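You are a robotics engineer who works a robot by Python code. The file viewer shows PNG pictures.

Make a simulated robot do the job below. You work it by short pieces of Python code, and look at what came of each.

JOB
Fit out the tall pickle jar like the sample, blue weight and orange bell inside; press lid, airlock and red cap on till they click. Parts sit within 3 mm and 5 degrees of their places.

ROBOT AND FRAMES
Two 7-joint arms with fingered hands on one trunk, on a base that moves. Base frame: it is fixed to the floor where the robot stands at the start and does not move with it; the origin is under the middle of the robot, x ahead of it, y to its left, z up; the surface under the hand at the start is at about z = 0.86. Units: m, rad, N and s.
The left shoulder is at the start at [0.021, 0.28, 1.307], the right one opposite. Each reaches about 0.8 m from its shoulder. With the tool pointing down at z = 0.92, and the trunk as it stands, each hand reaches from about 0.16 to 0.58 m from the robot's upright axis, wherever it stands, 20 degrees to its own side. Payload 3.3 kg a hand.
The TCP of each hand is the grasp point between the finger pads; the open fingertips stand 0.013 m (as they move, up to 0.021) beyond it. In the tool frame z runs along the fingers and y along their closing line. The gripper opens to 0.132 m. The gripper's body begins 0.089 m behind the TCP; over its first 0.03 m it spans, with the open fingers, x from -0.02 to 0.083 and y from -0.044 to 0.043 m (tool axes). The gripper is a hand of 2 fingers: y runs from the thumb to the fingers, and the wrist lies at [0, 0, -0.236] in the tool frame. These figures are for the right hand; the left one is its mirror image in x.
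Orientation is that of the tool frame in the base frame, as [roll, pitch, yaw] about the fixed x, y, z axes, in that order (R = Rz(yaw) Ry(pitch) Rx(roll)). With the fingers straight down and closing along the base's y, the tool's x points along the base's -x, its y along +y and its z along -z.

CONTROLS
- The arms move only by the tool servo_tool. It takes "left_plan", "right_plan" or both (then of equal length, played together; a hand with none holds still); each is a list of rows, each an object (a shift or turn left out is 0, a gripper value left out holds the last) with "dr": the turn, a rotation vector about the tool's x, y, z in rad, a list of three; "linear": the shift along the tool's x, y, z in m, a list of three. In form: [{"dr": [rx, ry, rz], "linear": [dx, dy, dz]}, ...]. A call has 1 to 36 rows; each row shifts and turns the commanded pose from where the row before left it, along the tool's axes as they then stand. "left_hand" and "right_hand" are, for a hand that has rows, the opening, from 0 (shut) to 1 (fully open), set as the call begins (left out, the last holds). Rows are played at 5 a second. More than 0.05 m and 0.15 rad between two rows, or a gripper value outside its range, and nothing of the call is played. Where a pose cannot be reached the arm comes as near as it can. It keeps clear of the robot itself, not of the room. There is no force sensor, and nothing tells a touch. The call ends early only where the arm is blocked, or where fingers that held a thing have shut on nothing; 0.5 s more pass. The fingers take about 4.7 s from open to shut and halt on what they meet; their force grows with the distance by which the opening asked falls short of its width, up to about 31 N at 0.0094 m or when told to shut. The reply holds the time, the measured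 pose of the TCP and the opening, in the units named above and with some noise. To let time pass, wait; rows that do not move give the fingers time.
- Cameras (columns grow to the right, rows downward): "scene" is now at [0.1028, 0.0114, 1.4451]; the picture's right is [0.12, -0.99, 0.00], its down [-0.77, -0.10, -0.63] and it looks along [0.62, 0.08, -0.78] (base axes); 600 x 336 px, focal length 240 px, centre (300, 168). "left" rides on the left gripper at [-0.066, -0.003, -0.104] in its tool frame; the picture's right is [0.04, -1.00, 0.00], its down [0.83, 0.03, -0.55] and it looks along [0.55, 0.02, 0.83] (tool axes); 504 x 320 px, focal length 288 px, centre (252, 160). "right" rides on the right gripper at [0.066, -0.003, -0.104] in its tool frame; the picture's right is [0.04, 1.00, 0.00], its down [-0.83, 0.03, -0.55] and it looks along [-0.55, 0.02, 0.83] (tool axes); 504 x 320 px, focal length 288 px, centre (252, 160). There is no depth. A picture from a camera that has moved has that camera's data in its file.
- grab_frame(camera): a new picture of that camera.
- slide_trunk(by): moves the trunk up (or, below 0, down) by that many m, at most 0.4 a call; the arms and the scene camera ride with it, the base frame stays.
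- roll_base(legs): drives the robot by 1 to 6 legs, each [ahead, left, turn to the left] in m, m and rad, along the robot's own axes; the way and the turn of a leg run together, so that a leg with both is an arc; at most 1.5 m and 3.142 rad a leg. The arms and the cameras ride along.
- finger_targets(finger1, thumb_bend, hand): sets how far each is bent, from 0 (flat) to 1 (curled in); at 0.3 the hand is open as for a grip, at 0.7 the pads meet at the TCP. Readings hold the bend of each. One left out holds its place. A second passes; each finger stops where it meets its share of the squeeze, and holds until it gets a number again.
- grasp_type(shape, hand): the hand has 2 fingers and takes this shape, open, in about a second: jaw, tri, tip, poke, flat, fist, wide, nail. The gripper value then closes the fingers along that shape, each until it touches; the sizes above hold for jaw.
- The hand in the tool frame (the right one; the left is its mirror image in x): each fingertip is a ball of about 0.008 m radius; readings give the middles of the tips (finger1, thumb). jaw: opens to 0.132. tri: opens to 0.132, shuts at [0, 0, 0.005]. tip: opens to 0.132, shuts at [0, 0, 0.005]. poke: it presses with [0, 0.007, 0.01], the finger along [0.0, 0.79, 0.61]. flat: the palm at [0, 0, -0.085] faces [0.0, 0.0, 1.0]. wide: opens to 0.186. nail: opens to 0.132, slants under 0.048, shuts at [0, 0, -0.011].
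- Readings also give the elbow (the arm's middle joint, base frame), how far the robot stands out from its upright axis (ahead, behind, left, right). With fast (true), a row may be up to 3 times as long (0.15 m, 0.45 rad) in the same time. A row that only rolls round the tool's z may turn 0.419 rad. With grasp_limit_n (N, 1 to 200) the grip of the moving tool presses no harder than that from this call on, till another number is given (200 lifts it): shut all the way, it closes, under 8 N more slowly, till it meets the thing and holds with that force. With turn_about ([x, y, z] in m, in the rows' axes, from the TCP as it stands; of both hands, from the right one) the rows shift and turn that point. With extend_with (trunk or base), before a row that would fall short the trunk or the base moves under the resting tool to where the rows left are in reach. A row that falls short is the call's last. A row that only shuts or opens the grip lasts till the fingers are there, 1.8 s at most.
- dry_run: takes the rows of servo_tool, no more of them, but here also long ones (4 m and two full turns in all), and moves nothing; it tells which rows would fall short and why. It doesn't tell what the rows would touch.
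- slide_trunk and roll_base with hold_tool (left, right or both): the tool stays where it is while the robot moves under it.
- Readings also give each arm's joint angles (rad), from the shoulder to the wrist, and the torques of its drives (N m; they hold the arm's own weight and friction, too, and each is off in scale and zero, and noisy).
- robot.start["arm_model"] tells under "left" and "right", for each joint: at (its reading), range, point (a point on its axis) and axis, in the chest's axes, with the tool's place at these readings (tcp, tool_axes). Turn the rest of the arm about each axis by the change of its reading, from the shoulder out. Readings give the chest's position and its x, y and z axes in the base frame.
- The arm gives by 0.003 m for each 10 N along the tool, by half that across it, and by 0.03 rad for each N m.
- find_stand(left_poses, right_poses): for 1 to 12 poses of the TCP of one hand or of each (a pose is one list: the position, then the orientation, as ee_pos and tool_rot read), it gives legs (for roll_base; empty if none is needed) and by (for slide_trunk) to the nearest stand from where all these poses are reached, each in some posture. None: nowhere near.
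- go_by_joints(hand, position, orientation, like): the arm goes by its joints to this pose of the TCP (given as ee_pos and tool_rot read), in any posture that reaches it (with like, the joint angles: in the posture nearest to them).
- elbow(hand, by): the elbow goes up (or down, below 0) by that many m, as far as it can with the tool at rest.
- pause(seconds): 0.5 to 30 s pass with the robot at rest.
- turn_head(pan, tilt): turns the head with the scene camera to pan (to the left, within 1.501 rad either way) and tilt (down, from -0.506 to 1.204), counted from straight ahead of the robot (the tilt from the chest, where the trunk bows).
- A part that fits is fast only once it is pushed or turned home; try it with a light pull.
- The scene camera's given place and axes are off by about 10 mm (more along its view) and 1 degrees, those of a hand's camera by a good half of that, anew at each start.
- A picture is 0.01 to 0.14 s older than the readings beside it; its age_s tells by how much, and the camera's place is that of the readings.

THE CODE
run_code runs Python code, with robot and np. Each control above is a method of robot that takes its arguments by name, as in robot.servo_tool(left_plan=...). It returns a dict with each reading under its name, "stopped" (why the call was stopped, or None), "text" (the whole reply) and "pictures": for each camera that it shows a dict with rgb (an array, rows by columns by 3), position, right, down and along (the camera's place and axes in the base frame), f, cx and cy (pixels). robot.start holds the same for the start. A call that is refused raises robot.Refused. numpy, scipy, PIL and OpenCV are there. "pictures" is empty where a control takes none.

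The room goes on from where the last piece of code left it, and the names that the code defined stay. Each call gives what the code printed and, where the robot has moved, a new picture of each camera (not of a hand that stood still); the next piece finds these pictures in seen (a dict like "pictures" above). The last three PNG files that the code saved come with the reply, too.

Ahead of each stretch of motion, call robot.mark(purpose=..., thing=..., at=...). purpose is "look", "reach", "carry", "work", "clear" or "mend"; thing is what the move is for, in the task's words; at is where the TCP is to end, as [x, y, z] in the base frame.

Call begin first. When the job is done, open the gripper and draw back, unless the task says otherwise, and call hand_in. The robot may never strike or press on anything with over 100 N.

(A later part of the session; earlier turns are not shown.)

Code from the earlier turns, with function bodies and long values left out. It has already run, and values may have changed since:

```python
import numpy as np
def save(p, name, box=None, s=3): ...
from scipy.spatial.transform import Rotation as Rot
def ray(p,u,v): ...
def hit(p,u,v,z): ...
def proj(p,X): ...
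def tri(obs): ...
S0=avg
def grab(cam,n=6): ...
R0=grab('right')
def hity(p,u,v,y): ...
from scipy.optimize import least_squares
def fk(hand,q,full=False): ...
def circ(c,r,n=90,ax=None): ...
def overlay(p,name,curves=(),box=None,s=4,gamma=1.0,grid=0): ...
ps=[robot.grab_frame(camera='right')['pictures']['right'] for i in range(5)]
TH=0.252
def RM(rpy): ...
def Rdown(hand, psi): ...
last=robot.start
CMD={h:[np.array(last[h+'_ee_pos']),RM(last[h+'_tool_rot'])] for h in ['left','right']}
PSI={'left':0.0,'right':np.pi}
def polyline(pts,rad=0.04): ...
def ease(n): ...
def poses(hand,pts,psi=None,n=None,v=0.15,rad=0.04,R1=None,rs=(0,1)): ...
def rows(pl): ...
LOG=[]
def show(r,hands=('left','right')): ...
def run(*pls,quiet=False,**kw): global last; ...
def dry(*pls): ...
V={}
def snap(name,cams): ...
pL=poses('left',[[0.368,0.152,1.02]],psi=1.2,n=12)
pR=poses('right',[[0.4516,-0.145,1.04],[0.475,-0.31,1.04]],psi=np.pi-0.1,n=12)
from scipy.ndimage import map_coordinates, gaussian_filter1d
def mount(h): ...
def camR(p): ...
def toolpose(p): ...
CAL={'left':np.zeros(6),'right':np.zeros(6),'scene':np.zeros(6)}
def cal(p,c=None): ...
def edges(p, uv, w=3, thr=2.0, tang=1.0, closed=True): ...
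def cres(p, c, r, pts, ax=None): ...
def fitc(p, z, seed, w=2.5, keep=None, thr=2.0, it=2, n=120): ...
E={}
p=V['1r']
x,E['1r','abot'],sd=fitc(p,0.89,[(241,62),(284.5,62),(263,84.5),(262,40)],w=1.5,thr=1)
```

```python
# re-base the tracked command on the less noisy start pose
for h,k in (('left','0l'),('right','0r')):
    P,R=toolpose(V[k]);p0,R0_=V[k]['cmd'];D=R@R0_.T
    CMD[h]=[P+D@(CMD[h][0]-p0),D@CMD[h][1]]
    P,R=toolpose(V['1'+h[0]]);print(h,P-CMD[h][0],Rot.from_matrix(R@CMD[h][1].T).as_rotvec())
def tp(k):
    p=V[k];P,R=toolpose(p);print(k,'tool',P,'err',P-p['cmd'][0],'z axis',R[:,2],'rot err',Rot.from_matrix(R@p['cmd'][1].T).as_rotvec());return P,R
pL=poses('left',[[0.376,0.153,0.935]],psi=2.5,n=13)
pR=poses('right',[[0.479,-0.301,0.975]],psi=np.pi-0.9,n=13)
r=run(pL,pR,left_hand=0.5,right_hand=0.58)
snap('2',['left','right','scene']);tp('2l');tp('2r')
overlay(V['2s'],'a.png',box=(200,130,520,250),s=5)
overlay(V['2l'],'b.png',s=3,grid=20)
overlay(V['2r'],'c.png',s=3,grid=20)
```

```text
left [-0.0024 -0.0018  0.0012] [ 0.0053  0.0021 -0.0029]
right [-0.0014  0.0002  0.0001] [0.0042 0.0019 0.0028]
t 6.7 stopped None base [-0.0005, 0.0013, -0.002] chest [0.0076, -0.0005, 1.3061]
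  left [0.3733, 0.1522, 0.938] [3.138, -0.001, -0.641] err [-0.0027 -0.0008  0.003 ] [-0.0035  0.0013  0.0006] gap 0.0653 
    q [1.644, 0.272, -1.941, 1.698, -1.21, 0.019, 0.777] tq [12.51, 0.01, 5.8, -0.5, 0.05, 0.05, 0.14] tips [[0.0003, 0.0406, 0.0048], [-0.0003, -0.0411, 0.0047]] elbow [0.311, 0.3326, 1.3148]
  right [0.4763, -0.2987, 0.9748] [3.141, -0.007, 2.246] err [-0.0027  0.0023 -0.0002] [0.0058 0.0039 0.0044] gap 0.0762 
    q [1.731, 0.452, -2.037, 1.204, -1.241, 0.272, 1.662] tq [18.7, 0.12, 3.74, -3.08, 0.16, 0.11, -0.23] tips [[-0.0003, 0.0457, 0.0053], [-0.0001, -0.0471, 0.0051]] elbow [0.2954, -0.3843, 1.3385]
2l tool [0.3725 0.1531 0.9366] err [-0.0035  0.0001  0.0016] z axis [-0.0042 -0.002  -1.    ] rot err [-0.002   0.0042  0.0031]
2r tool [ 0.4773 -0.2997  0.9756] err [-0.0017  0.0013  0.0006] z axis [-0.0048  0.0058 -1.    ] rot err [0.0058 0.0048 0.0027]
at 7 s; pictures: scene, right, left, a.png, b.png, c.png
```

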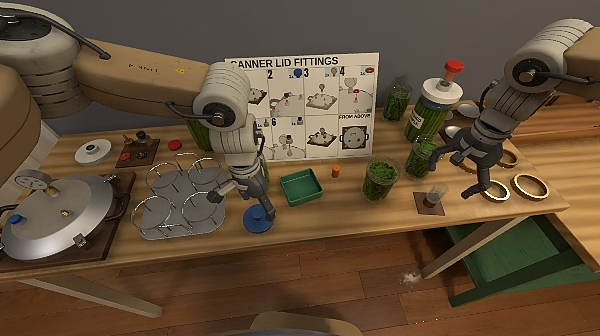

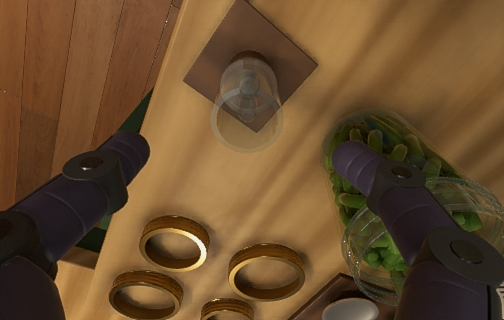

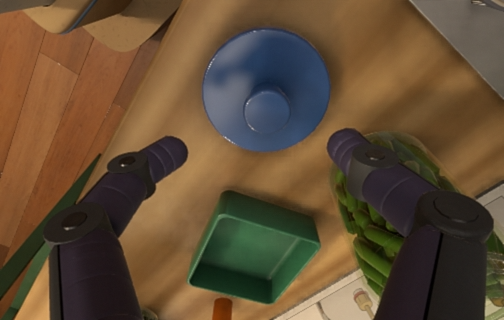

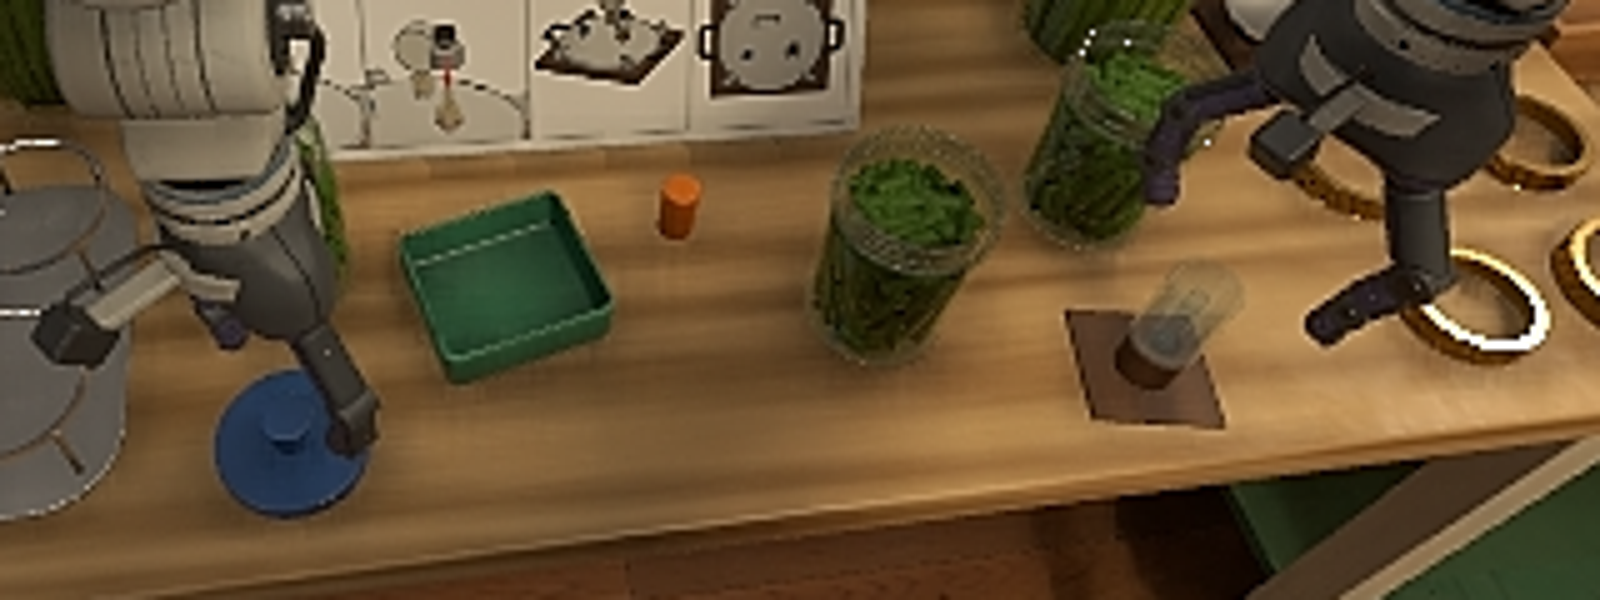

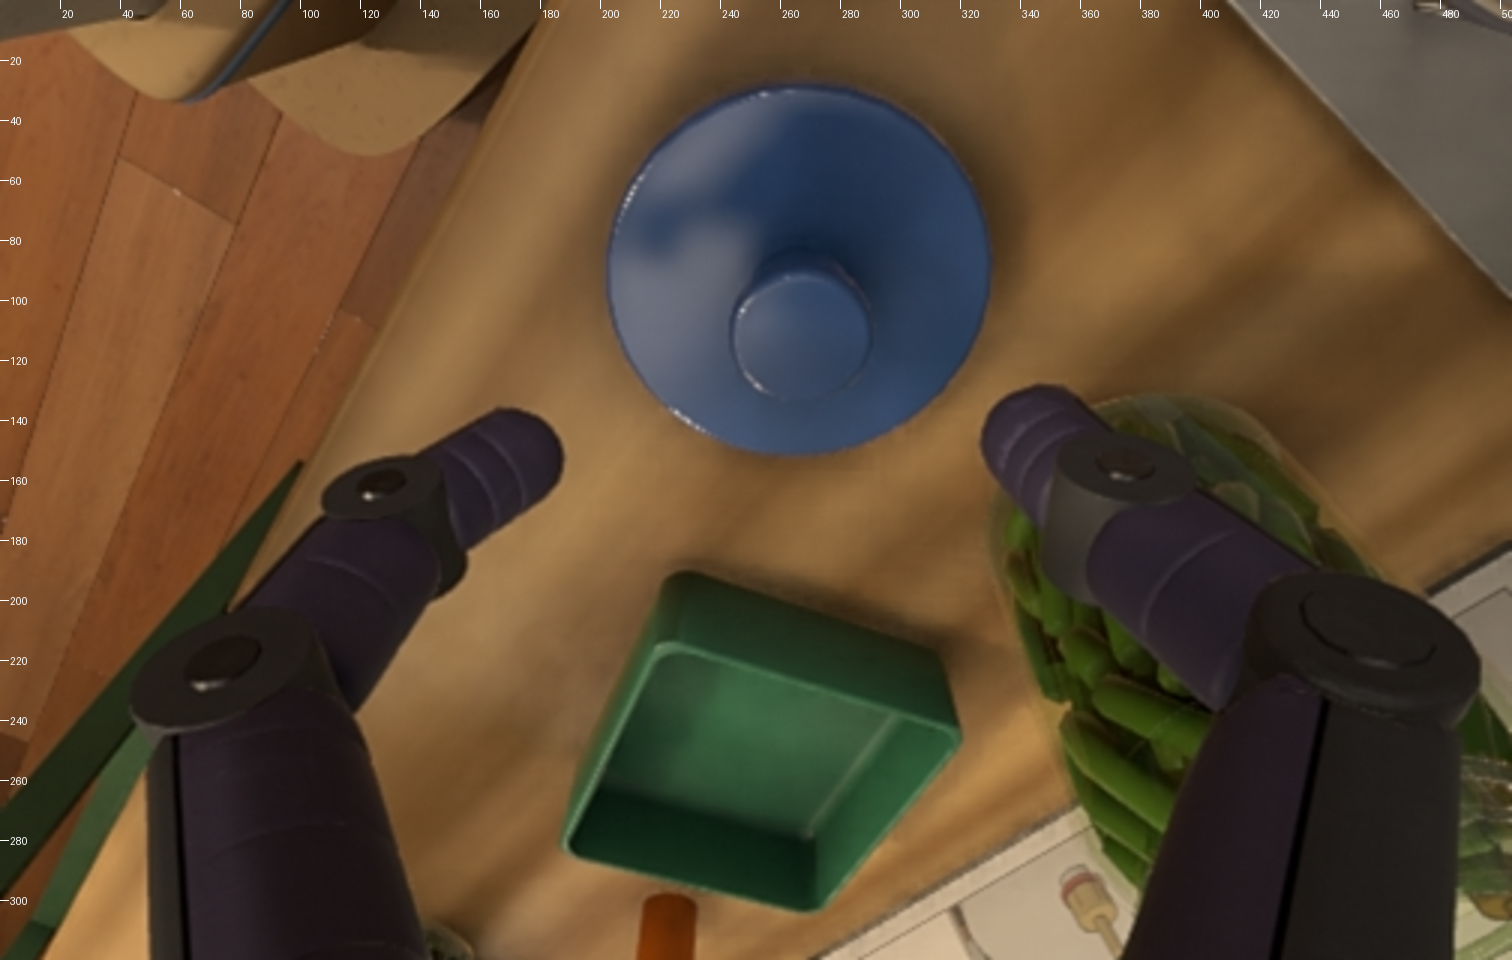

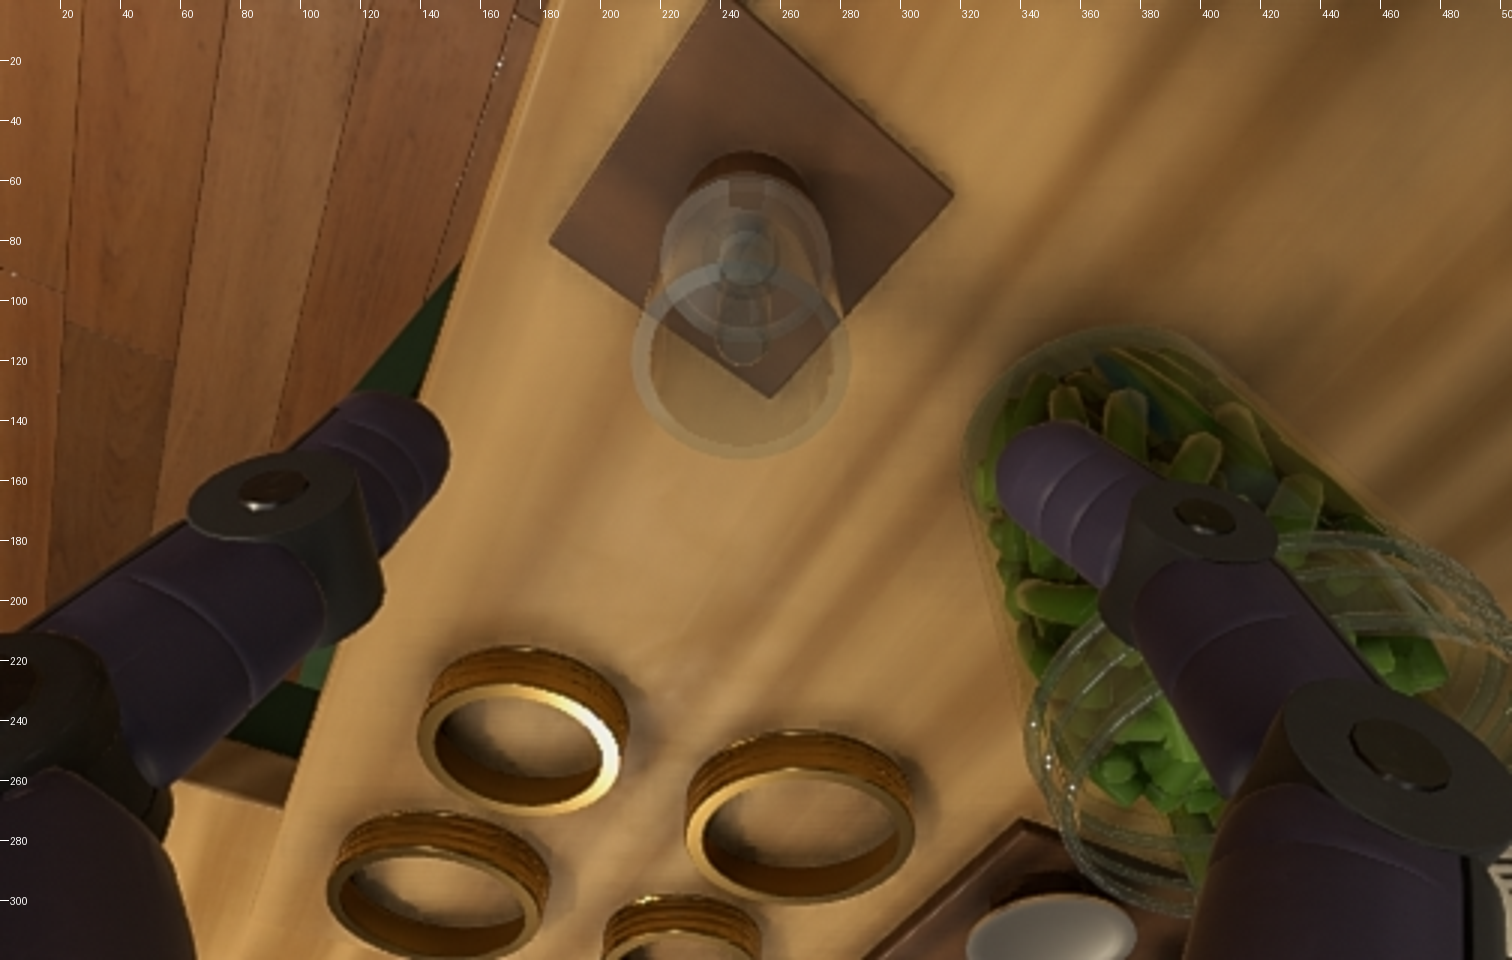

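```python
def fitline(p,a,b,w=2.0,n=25,thr=2):
    uv=np.array(a,float)+np.linspace(0,1,n)[:,None]*(np.array(b,float)-a)
    e=edges(p,uv,w,thr,closed=False);e=e[~np.isnan(e[:,0]),:2]
    for _ in range(2):
        m=e.mean(0);nn=np.linalg.svd(e-m)[2][1];d=(e-m)@nn;e=e[np.abs(d)<max(0.3,2*d.std())]
    return np.r_[nn,-nn@m]
def corner(p,c,a,b,f0=0.08,f1=0.9):
    c=np.array(c,float);a=np.array(a,float);b=np.array(b,float)
    x=np.cross(fitline(p,c+(a-c)*f0,c+(a-c)*f1),fitline(p,c+(b-c)*f0,c+(b-c)*f1));return x[:2]/x[2]
PT={}
p=V['1r'];q=[(300,86.5),(299.3,7),(218,16),(230,94)]
for i in range(4): PT['1r','pl%d'%i]=corner(p,q[i],q[i-1],q[(i+1)%4])
p=V['2r'];q=[(318.3,64.7),(239,-6),(182.7,80.7),(256.3,133)]
for i in range(4): PT['2r','pl%d'%i]=corner(p,q[i],q[i-1],q[(i+1)%4])
p=V['0r'];PT['0r','pl0']=corner(p,(101,131),(73,46),(72,131.3));PT['0r','pl1']=corner(p,(73,46),(101,131),(3,46.3))
p=V['1s'];q=[(413,192),(418.5,213.7),(445,215.5),(437.5,193.7)]
for i in range(3): PT['1s','pl%d'%i]=np.array(q[i])
print(PT)
def add(view,name,z,seed,**k):
    x,E[view,name],sd=fitc(cal(V[view]),z,seed,**k);print(view,name,x,len(E[view,name]),round(sd,2));return x
add('2r','atop',0.94,[(210.5,120),(283.5,120),(247,153),(248,86)],w=1.5,thr=1)
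add('2r','abot',0.90,[(220,86),(277,86),(248,113.5),(248,57)],w=1.5,thr=1)
add('2l','wdisc',0.872,[(202,90),(330.5,90),(266,152),(266,28.5)],w=1.5,keep=lambda u,v:v>45)
E['1l','wdisc']=E['1l','wdisc'][E['1l','wdisc'][:,1]>12]
add('2l','wknob',0.895,[(243.5,111),(290.5,111),(267,134),(267,90)],w=1.2,thr=0.8)
# rings: inner edge of the top face, near half; outer edge of the top face, far half
add('2r','ring1o',0.885,[(139.3,247),(206.7,252),(175,271.7),(153,266)],w=1.5,keep=lambda u,v:v>251)
add('2r','ring2o',0.885,[(228.3,276),(304.7,279),(268,301),(243,295)],w=1.5,keep=lambda u,v:v>279)
add('1r','ring1o',0.885,[(42.7,116),(114,140),(52,139),(47,131)],w=1.5,keep=lambda u,v:(v<135)|(u<55))
add('1r','ring2o',0.885,[(98.3,195),(171,208),(138,227.3),(112,218)],w=1.5,keep=lambda u,v:v>203)
overlay(V['2r'],'a.png',[v for k,v in E.items() if k[0]=='2r'],(100,30,400,320),4,grid=10,gamma=0.7)
overlay(V['1r'],'b.png',[v for k,v in E.items() if k[0]=='1r'],(30,60,430,240),4,grid=10,gamma=0.7)
overlay(V['2l'],'c.png',[v for k,v in E.items() if k[0]=='2l'],(130,15,380,185),6,grid=10,gamma=0.7)
```

```text
{('1r', 'pl0'): array([300.5832,  87.1835]), ('1r', 'pl1'): array([299.8764,   6.7896]), ('1r', 'pl2'): array([217.8999,  16.1266]), ('1r', 'pl3'): array([229.9308,  94.0854]), ('2r', 'pl0'): array([318.9955,  64.8598]), ('2r', 'pl1'): array([239.807 ,  -5.7815]), ('2r', 'pl2'): array([182.1806,  80.9769]), ('2r', 'pl3'): array([256.9364, 133.5901]), ('0r', 'pl0'): array([101.5076, 131.8006]), ('0r', 'pl1'): array([72.3951, 45.273 ]), ('1s', 'pl0'): array([413, 192]), ('1s', 'pl1'): array([418.5, 213.7]), ('1s', 'pl2'): array([445. , 215.5])}
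2r atop [ 0.4768 -0.303   0.0195] 112 0.23
2r abot [ 0.4738 -0.2987  0.0184] 108 0.35
2l wdisc [0.3779 0.1599 0.0389] 90 0.34
2l wknob [0.3774 0.1594 0.0124] 106 0.43
2r ring1o [ 0.5304 -0.483   0.0338] 59 0.13
2r ring2o [ 0.6355 -0.4564  0.0421] 61 0.15
1r ring1o [ 0.5324 -0.488   0.0341] 74 0.09
1r ring2o [ 0.6368 -0.4604  0.0424] 58 0.13
at 7 s; pictures: a.png, b.png, c.png
```

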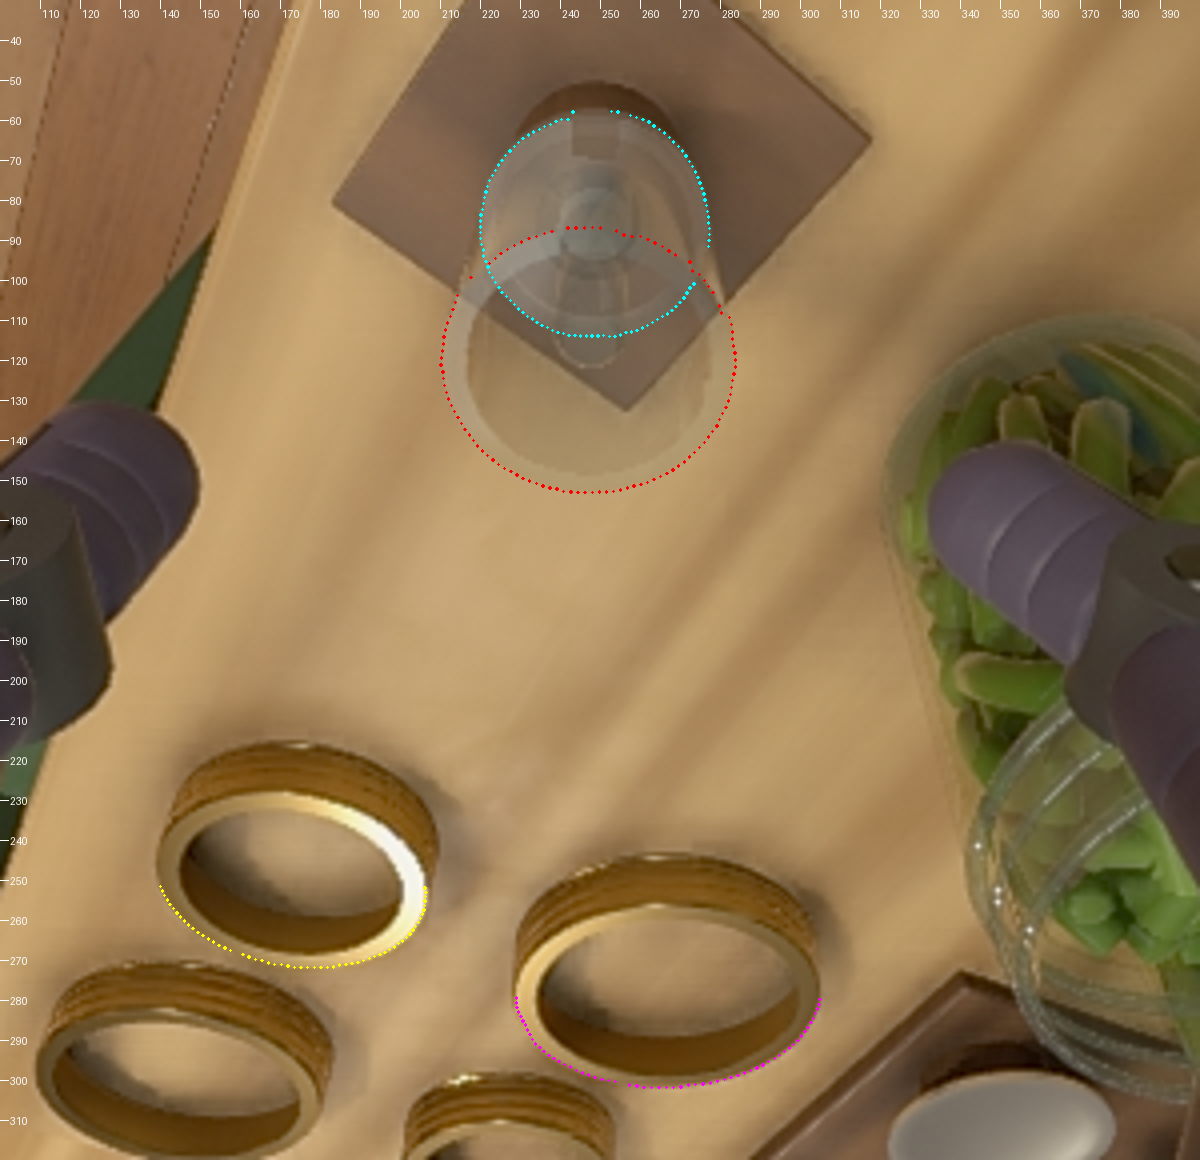

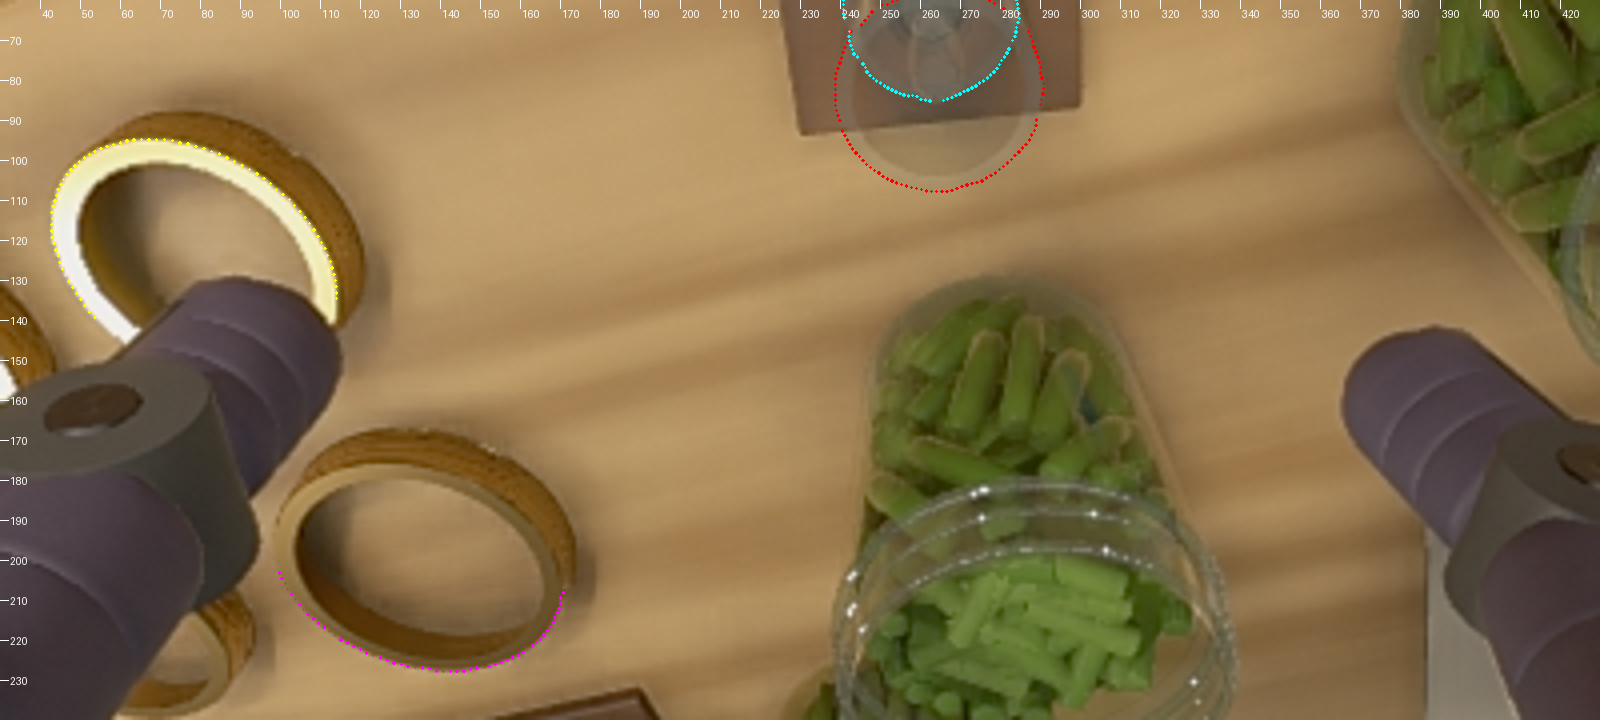

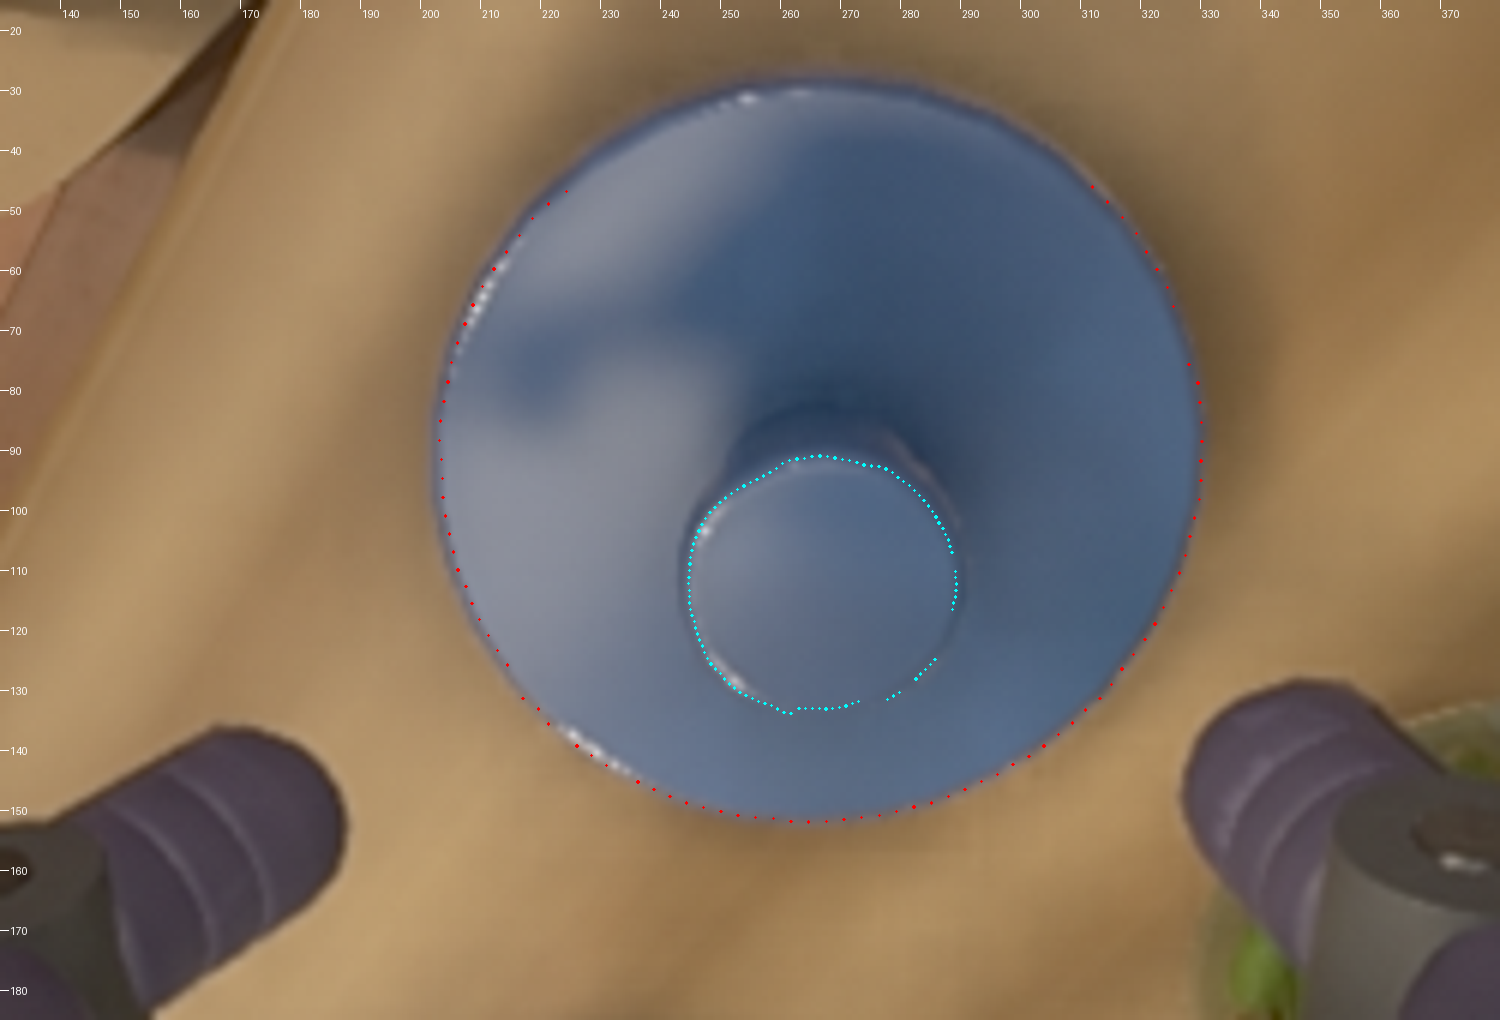

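```python
TIP={}
def tipfit(view,idx,c,r0,a0,a1):
    p=V[view];c=np.array(c,float)
    def dirs(uv): 
        d=np.c_[(uv[:,0]-p['cx'])/p['f'],(uv[:,1]-p['cy'])/p['f'],np.ones(len(uv))];return d/np.linalg.norm(d,axis=1)[:,None]
    a=np.radians(np.linspace(a0,a1,30));uv=c+r0*np.c_[np.cos(a),np.sin(a)]
    e=edges(p,uv,4,3,closed=False);e=e[~np.isnan(e[:,0]),:2];D=dirs(e)
    s=least_squares(lambda x:np.arccos(np.clip(D@dirs(x[None,:2])[0],-1,1))*p['f']-x[2],np.r_[c,r0],loss='soft_l1',f_scale=0.5)
    TIP[view,idx]=s.x;print(view,idx,s.x,round(s.fun.std(),2),p['r'][p['cam']+'_fingertips'][idx]);return e
tipfit('2l',0,(170.5,153),17,-100,55);tipfit('2l',1,(344,145.5),17,150,300)
tipfit('1l',0,(130,153),18,-120,30);tipfit('1l',1,(388,144),18,170,310)
tipfit('0l',0,(101,158),18,-130,20);tipfit('0l',1,(418,143),18,180,320)
tipfit('2r',1,(130.5,150),19,-115,35);tipfit('2r',0,(351,160),19,140,295)
tipfit('1r',1,(94,149),20,-125,25);tipfit('1r',0,(386,161),20,150,305)
tipfit('0r',1,(61,149),22,-135,20);tipfit('0r',0,(418,164),21,165,315)
add('0r','belltop',0.90,[(348,199),(373.5,198),(360,208),(362,189)],w=1.2)
add('1l','belltop',0.90,[(484.3,173),(492,180),(497,163.3),(502,177)],w=1.2)
add('1s','wdisc',0.87,[0.382,0.1551,0.041],w=1.2,keep=lambda u,v:v<226)
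add('1s','ring1o',0.885,[(480.5,186),(509.5,195.5),(489,179.7),(501,201)],w=1.0)
PT['1s','c:belltop']=np.array([336.6,168.2])
LN={}
def addline(view,name,a,b,w=2.5):
    p=V[view];uv=np.array(a,float)+np.linspace(0,1,25)[:,None]*(np.array(b,float)-a)
    l=fitline(p,a,b,w);uv=uv[[0,-1]];LN[view,name]=uv-(uv@l[:2]+l[2])[:,None]*l[:2]
overlay(V['1l'],'a.png',[v for k,v in E.items() if k[0]=='1l'],(320,20,504,200),6,grid=10,gamma=0.7)
overlay(V['2l'],'b.png',[],(170,170,400,320),6,grid=10,gamma=0.7)
overlay(V['1s'],'c.png',[v for k,v in E.items() if k[0]=='1s'],(230,130,520,240),6,grid=10,gamma=0.7)
```

```text
2l 0 [170.6288 153.1183  16.2005] 0.15 [0.0003, 0.0406, 0.0048]
2l 1 [346.9363 147.5783  18.3277] 0.22 [-0.0003, -0.0411, 0.0047]
1l 0 [125.1721 157.3733  20.6427] 0.61 [0.0001, 0.0598, 0.0058]
1l 1 [389.5523 146.2766  17.2087] 0.36 [-0.0002, -0.0616, 0.0038]
0l 0 [101.717  156.2595  15.083 ] 0.14 [-0.0001, 0.0737, 0.0055]
0l 1 [419.5354 145.3613  17.1881] 0.19 [-0.0001, -0.0749, 0.0055]
2r 1 [126.786  151.7819  19.9805] 0.21 [-0.0001, -0.0471, 0.0051]
2r 0 [352.6928 159.7123  19.0154] 0.25 [-0.0003, 0.0457, 0.0053]
1r 1 [ 91.2291 151.135   19.0927] 0.25 [0.0003, -0.062, 0.0045]
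1r 0 [386.6743 161.3619  17.8671] 0.27 [-0.0005, 0.0598, 0.0051]
0r 1 [ 59.0998 149.9279  18.3048] 0.22 [0.0005, -0.0743, 0.0049]
0r 0 [416.8782 162.4514  16.4652] 0.17 [0.0004, 0.0741, 0.0059]
0r belltop [ 0.55   -0.0401  0.0111] 117 0.22
1l belltop [ 0.5434 -0.0328  0.0098] 80 0.32
1s wdisc [0.3844 0.1556 0.0415] 77 0.22
1s ring1o [ 0.543  -0.485   0.0344] 93 0.18
at 7 s; pictures: a.png, b.png, c.png
```

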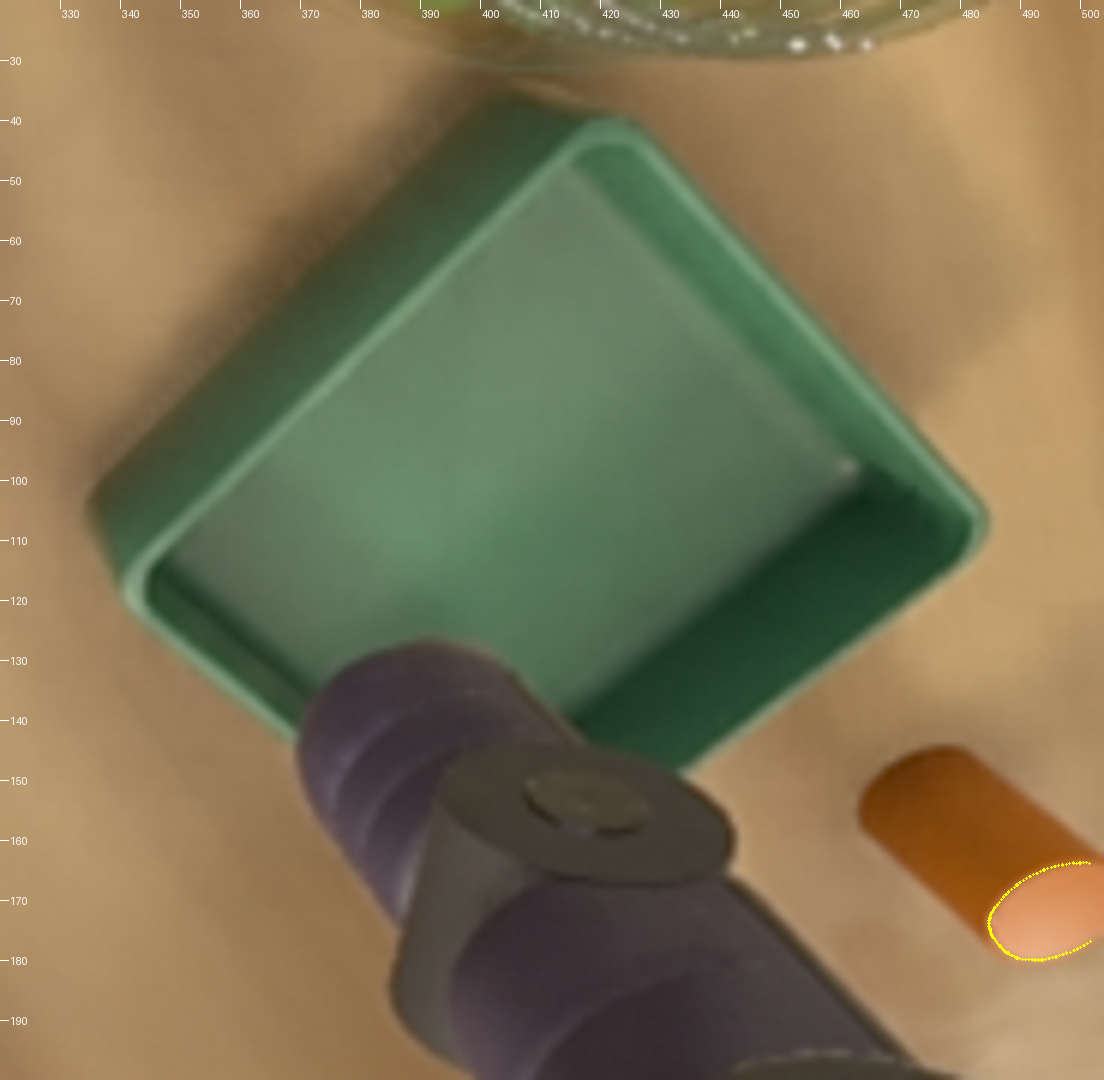

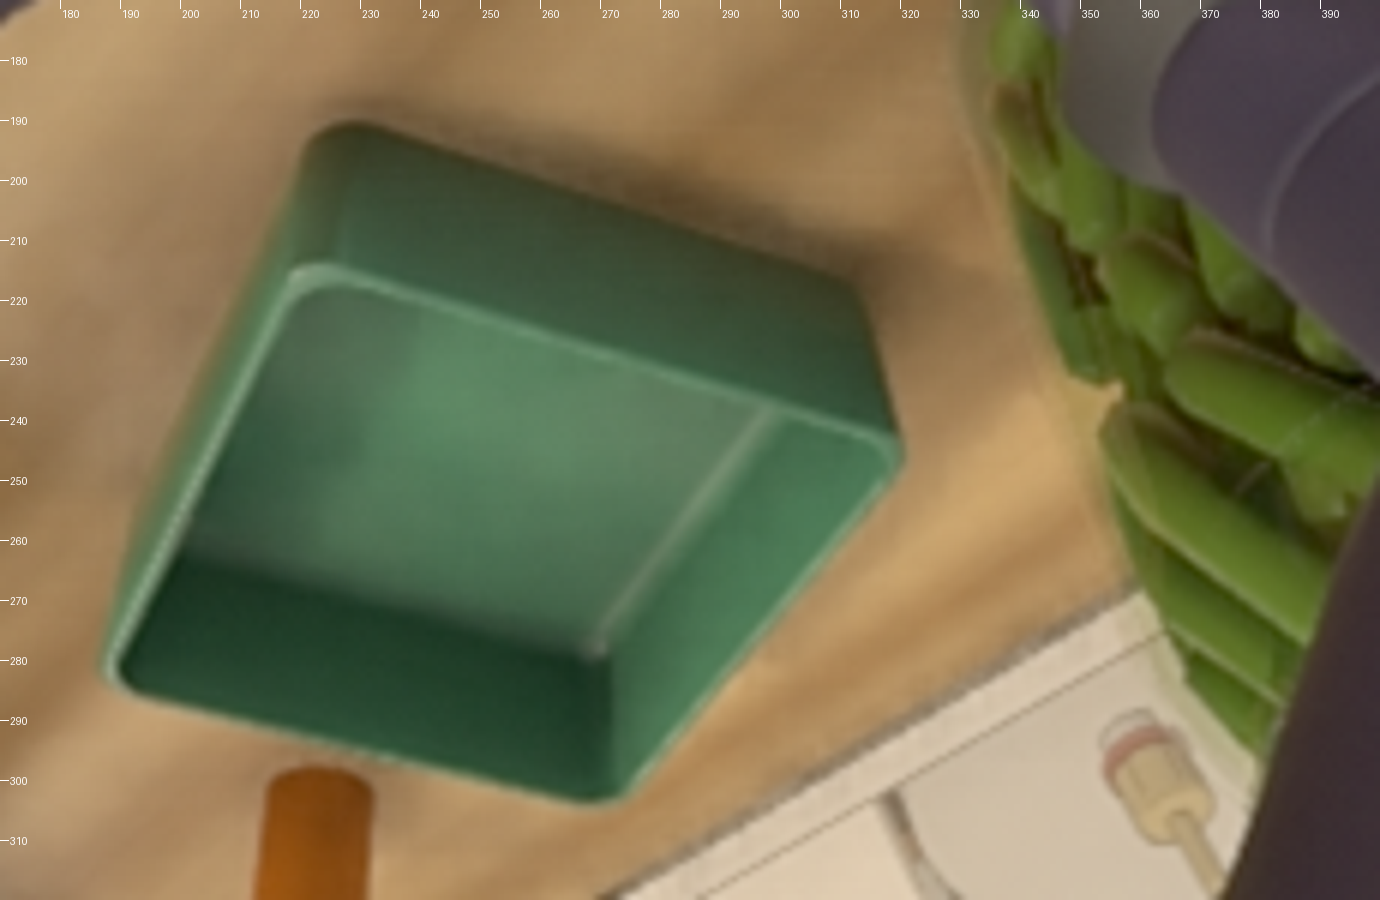

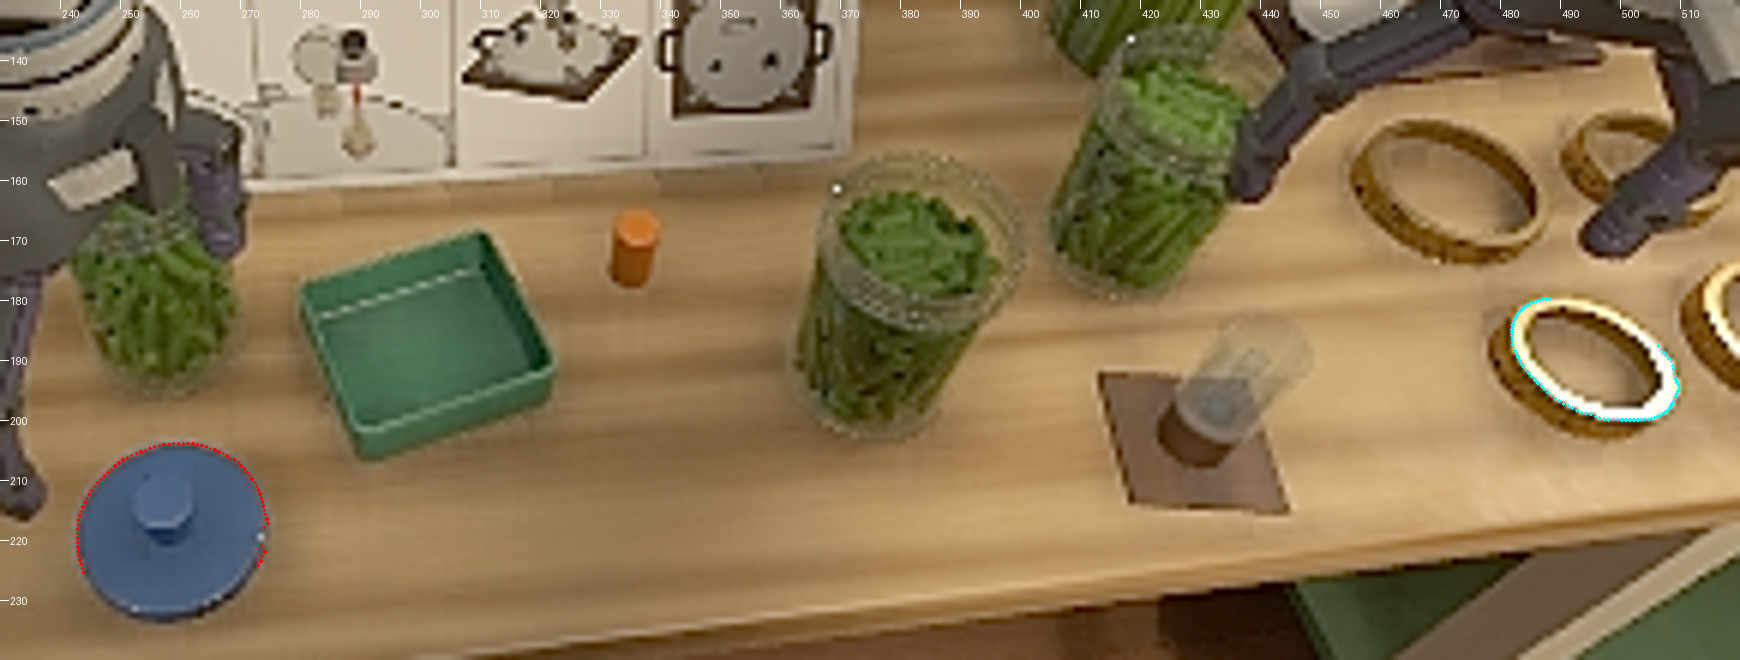

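```python
def L2(a,b,o,s):
    a=np.r_[np.array(a)/s+o,1];b=np.r_[np.array(b)/s+o,1];return np.cross(a,b)
for view,o,S4 in [('1l',np.array([320,20]),[((200,507),(540,180)),((670,172),(950,477)),((930,592),(720,742)),((160,625),(280,723))]),
                 ('2l',np.array([170,170]),[((400,290),(840,425)),((860,512),(660,760)),((200,710),(530,792)),((265,340),(140,605))])]:
    ls=[L2(a,b,o,6) for a,b in S4]
    for i in range(4):
        x=np.cross(ls[i],ls[(i+1)%4]);PT[view,'tr%d'%i]=x[:2]/x[2]
for i,q in enumerate([(299,291),(481,229),(555,364),(360,432)]): PT['1s','tr%d'%i]=np.array(q)/6+[230,130]
PT['1s','sb']=np.array([349.3,141]);PT['0r','sb']=np.array([304,282.3]);PT['1s','sk']=np.array([358.5,140]);PT['0r','sk']=np.array([275.3,286])
C={'wdisc':[0.377,0.156,0.872,0.04],'wknob':[0.377,0.156,0.895,0.012],'atop':[0.477,-0.302,0.94,0.0195],'abot':[0.476,-0.3,0.9,0.019],'ring1o':[0.53,-0.485,0.885,0.034],'ring2o':[0.636,-0.458,0.885,0.042],'belltop':[0.55,-0.04,0.9,0.011]}
X3={}
COAX=[('wdisc','wknob',0.0002),('atop','abot',0.0004)]
SAMEZ=[('pl0','pl1'),('pl0','pl2'),('pl0','pl3'),('tr0','tr1'),('tr0','tr2'),('tr0','tr3'),('ring1o','ring2o')]
DV={}
def BA(sp=0.0002,sr=0.0007,tipsig=2.5,verbose=True):
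    cn=sorted({k[1] for k in E});pn=sorted({k[1] for k in PT if not k[1].startswith('c:')});vn=sorted({k[0] for k in list(E)+list(PT)})
    for n in pn:
        if n not in X3: X3[n]=tri([(cal(V[k[0]]),*PT[k]) for k in PT if k[1]==n])[0]
    cams=['left','right','scene']
    x0=np.concatenate([CAL[c] for c in cams]+[C[n] for n in cn]+[X3[n] for n in pn]+[np.zeros(6*len(vn))])
    def unpack(x):
        ca={c:x[6*i:6*i+6] for i,c in enumerate(cams)};o=18
        cc={n:x[o+4*i:o+4*i+4] for i,n in enumerate(cn)};o+=4*len(cn)
        pp={n:x[o+3*i:o+3*i+3] for i,n in enumerate(pn)};o+=3*len(pn)
        return ca,cc,pp,{n:x[o+6*i:o+6*i+6] for i,n in enumerate(vn)}
    def f(x,rep=False):
        ca,cc,pp,dv=unpack(x);W={v:cal(V[v],ca[V[v]['cam']]+dv[v]) for v in vn};res=[]
        for (v,n),e in E.items():
            e=e[::max(1,len(e)//20)];r=cres(W[v],cc[n][:3],cc[n][3],e);res.append(r/0.3/np.sqrt(len(e)/6))
            if rep: print(v,n,'rms %.2f'%np.sqrt((r**2).mean()),end='; ')
        for (v,n),uv in PT.items():
            r=proj(W[v],cc[n[2:]][:3] if n.startswith('c:') else pp[n])-uv;res.append(r/0.45)
            if rep and np.abs(r).max()>0.6: print(v,n,r,end='; ')
        for (v,i),t in TIP.items():
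            p=V[v];h=p['cam'];P,R=toolpose(p);tt=np.array(p['r'][h+'_fingertips'][i]);tt[0]=0
            r=proj(cal(p,ca[h]),P+R@tt)-t[:2];res.append(r/tipsig)
            if rep: print('tip',v,i,r.round(1),end='; ')
        al={**cc,**pp}
        for a,b,s in COAX: res.append((al[a][:2]-al[b][:2])/s)
        for a,b in SAMEZ: res.append([(al[a][2]-al[b][2])/0.0002])
        for c in cams: res.append(ca[c]/(np.array([.004,.004,.008,.008,.008,.008])*(1.8 if c=='scene' else 1)))
        for v in vn: res.append(dv[v]/np.array([sp]*3+[sr]*3))
        return np.concatenate(res)
    s=least_squares(f,x0,x_scale=1e-3,loss='soft_l1',f_scale=2,max_nfev=25,diff_step=None)
    ca,cc,pp,dv=unpack(s.x);sd=unpack(np.sqrt(np.diag(np.linalg.pinv(s.jac.T@s.jac))))
    CAL.update(ca);C.update(cc);X3.update(pp);DV.update(dv)
    if verbose:
        f(s.x,True);print('\ncost',s.cost)
        for c in cams: print(c,ca[c],'+-',sd[0][c])
        for n in cn: print(n,cc[n],'+-',sd[1][n])
        for n in pn: print(n,pp[n],end='; ')
import time;t0=time.time();BA();print(time.time()-t0)
```

```text
1l wdisc rms 0.49; 1l wknob rms 0.49; 1r atop rms 0.23; 1r abot rms 0.30; 2r atop rms 0.22; 2r abot rms 0.37; 2l wdisc rms 0.40; 2l wknob rms 0.51; 2r ring1o rms 0.12; 2r ring2o rms 0.21; 1r ring1o rms 0.14; 1r ring2o rms 0.15; 0r belltop rms 0.27; 1l belltop rms 0.49; 1s wdisc rms 0.40; 1s ring1o rms 0.18; 1l tr1 [-0.1816 -0.7847]; 1l tr2 [0.7186 0.252 ]; 2l tr2 [-0.0504 -0.8632]; 1s tr0 [-0.0659 -0.6236]; tip 2l 0 [ 1.2 -0.5]; tip 2l 1 [-0.2  0.1]; tip 1l 0 [ 7.2 -4.7]; tip 1l 1 [2.9 1.1]; tip 0l 0 [ 1.7 -2.4]; tip 0l 1 [ 0.6 -0.7]; tip 2r 1 [-1.2 -0.4]; tip 2r 0 [-0.7  0.8]; tip 1r 1 [-3.5 -0.5]; tip 1r 0 [-0.8  0.8]; tip 0r 1 [-1.8 -1.1]; tip 0r 0 [ 2.1 -0. ]; 
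cost 85.12557957109492
left [-0.0018 -0.0005 -0.0074  0.0003 -0.0071 -0.0067] +- [0.0007 0.0007 0.0008 0.0035 0.0029 0.0036]
right [ 0.0043 -0.0047  0.0095 -0.0084 -0.0003 -0.0063] +- [0.0005 0.0006 0.0007 0.0031 0.0023 0.002 ]
scene [ 0.0037  0.0039 -0.0053 -0.0059 -0.0107  0.0035] +- [0.0032 0.0044 0.0021 0.0066 0.0044 0.002 ]
abot [ 0.4776 -0.297   0.8949  0.018 ] +- [0.0004 0.0004 0.0011 0.0001]
atop [ 0.4775 -0.2972  0.9434  0.0177] +- [0.0004 0.0004 0.0009 0.0001]
belltop [ 0.5492 -0.0372  0.8937  0.0108] +- [0.001  0.0007 0.0011 0.0001]
ring1o [ 0.537  -0.4845  0.8757  0.0342] +- [0.0008 0.0012 0.0017 0.0002]
ring2o [ 0.6428 -0.457   0.8757  0.0425] +- [0.0012 0.0011 0.0017 0.0003]
wdisc [0.3747 0.1583 0.871  0.0403] +- [0.0004 0.0004 0.0014 0.0003]
wknob [0.3747 0.1581 0.894  0.0129] +- [0.0004 0.0004 0.0013 0.0001]
pl0 [ 0.5102 -0.2605  0.8656]; pl1 [ 0.4409 -0.2641  0.8656]; pl2 [ 0.4445 -0.3332  0.8655]; pl3 [ 0.5138 -0.3295  0.8656]; sb [ 0.6499 -0.0734  0.9088]; sk [ 0.6568 -0.1019  0.9095]; tr0 [0.4959 0.1221 0.8893]; tr1 [0.5428 0.0371 0.8894]; tr2 [ 0.4652 -0.0028  0.8894]; tr3 [0.4194 0.0807 0.8893]; 12.740307092666626
at 7 s; pictures: none, as the robot has not moved
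```

```python
def toolhit(view,u,v,x=0.0):
    p=V[view];P,R=toolpose(p);o,d=ray(cal(p),u,v);o=R.T@(o-P);d=R.T@d;return o+d*(x-o[0])/d[0]
for view,pts in [('2l',[(127,161),(74,220),(375,154.5),(456,209)]),('1l',[(95,165.5),(58,227),(417.5,153.5),(475,214)]),('2r',[(91,163),(401.5,171.5),(467,252)]),('1r',[(53,162),(430,177),(481,259)])]:
    s=-1 if view[1]=='l' else 1
    for u,v in pts: print(view,(u,v),toolhit(view,u,v,s*0.009),toolhit(view,u,v,s*0.012))
print('outer side of distal link',toolhit('2l',166,136,-0.006),toolhit('2l',138,152,-0.006),toolhit('2l',180,167,0.006),toolhit('2l',156,183,0.006))
Sc=cal(V['1s'])
# sample: lid top circle and base
lidpx=[(422.8,85),(462.5,92),(450,99.3),(434,77.8)]
for z in [1.025,1.03,1.035,1.04]:
    x,e,sd=fitc(Sc,z,lidpx,w=1.0);print(z,x,sd)
x,e,sd=fitc(Sc,0.879,[(75,156),(110.5,146),(88,162.5),(98,139.3)],w=1.0);print('lid',x,sd)
xs,e,sd=fitc(Sc,1.035,lidpx,w=1.0)
def cc(z,r): return circ([xs[0],xs[1],z],r,60)
overlay(Sc,'a.png',[cc(1.035,xs[2]),cc(1.019,xs[2]),cc(0.863,0.047),cc(0.988,0.0405),cc(0.997,0.0405),cc(1.05,0.018),cc(1.103,0.021)],(395,50,475,150),12,grid=10,gamma=0.7)
overlay(Sc,'b.png',[circ([x[0],x[1],0.879],x[2]),circ([x[0],x[1],0.863],x[2]),circ([x[0],x[1],0.894],0.018)],(60,120,200,190),11,grid=10,gamma=0.7)
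```

```text
2l (127, 161) [-0.009   0.052  -0.0152] [-0.012   0.0494 -0.0198]
2l (74, 220) [-0.009   0.0562 -0.0474] [-0.012   0.0534 -0.0504]
2l (375, 154.5) [-0.009  -0.0454 -0.0156] [-0.012  -0.0432 -0.0201]
2l (456, 209) [-0.009  -0.0585 -0.0463] [-0.012  -0.0557 -0.0494]
1l (95, 165.5) [-0.009   0.0637 -0.0178] [-0.012   0.0605 -0.0223]
1l (58, 227) [-0.009   0.0596 -0.0501] [-0.012   0.0566 -0.053 ]
1l (417.5, 153.5) [-0.009  -0.0614 -0.0157] [-0.012  -0.0585 -0.0203]
1l (475, 214) [-0.009  -0.0626 -0.0485] [-0.012  -0.0596 -0.0515]
2r (91, 163) [ 0.009  -0.0487 -0.0163] [ 0.012  -0.046  -0.0204]
2r (401.5, 171.5) [ 0.009  0.055 -0.014] [ 0.012   0.0522 -0.0183]
2r (467, 252) [ 0.009   0.057  -0.0473] [ 0.012   0.054  -0.0497]
1r (53, 162) [ 0.009  -0.0608 -0.0166] [ 0.012  -0.0574 -0.0207]
1r (430, 177) [ 0.009   0.0636 -0.0165] [ 0.012   0.0603 -0.0206]
1r (481, 259) [ 0.009   0.0592 -0.0492] [ 0.012   0.0561 -0.0516]
outer side of distal link [-0.006   0.0436  0.0103] [-0.006   0.0523 -0.0036] [0.006  0.037  0.0014] [ 0.006   0.0451 -0.0105]
1.025 [ 0.7891 -0.3354  0.0558] 0.20190851213529068
1.03 [ 0.7809 -0.3313  0.0552] 0.20190851212129707
1.035 [ 0.7727 -0.3273  0.0545] 0.20190851211255573
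1.04 [ 0.7645 -0.3233  0.0538] 0.20190851211656818
lid [0.5392 0.748  0.0525] 0.10814535860320906
at 7 s; pictures: a.png, b.png
```

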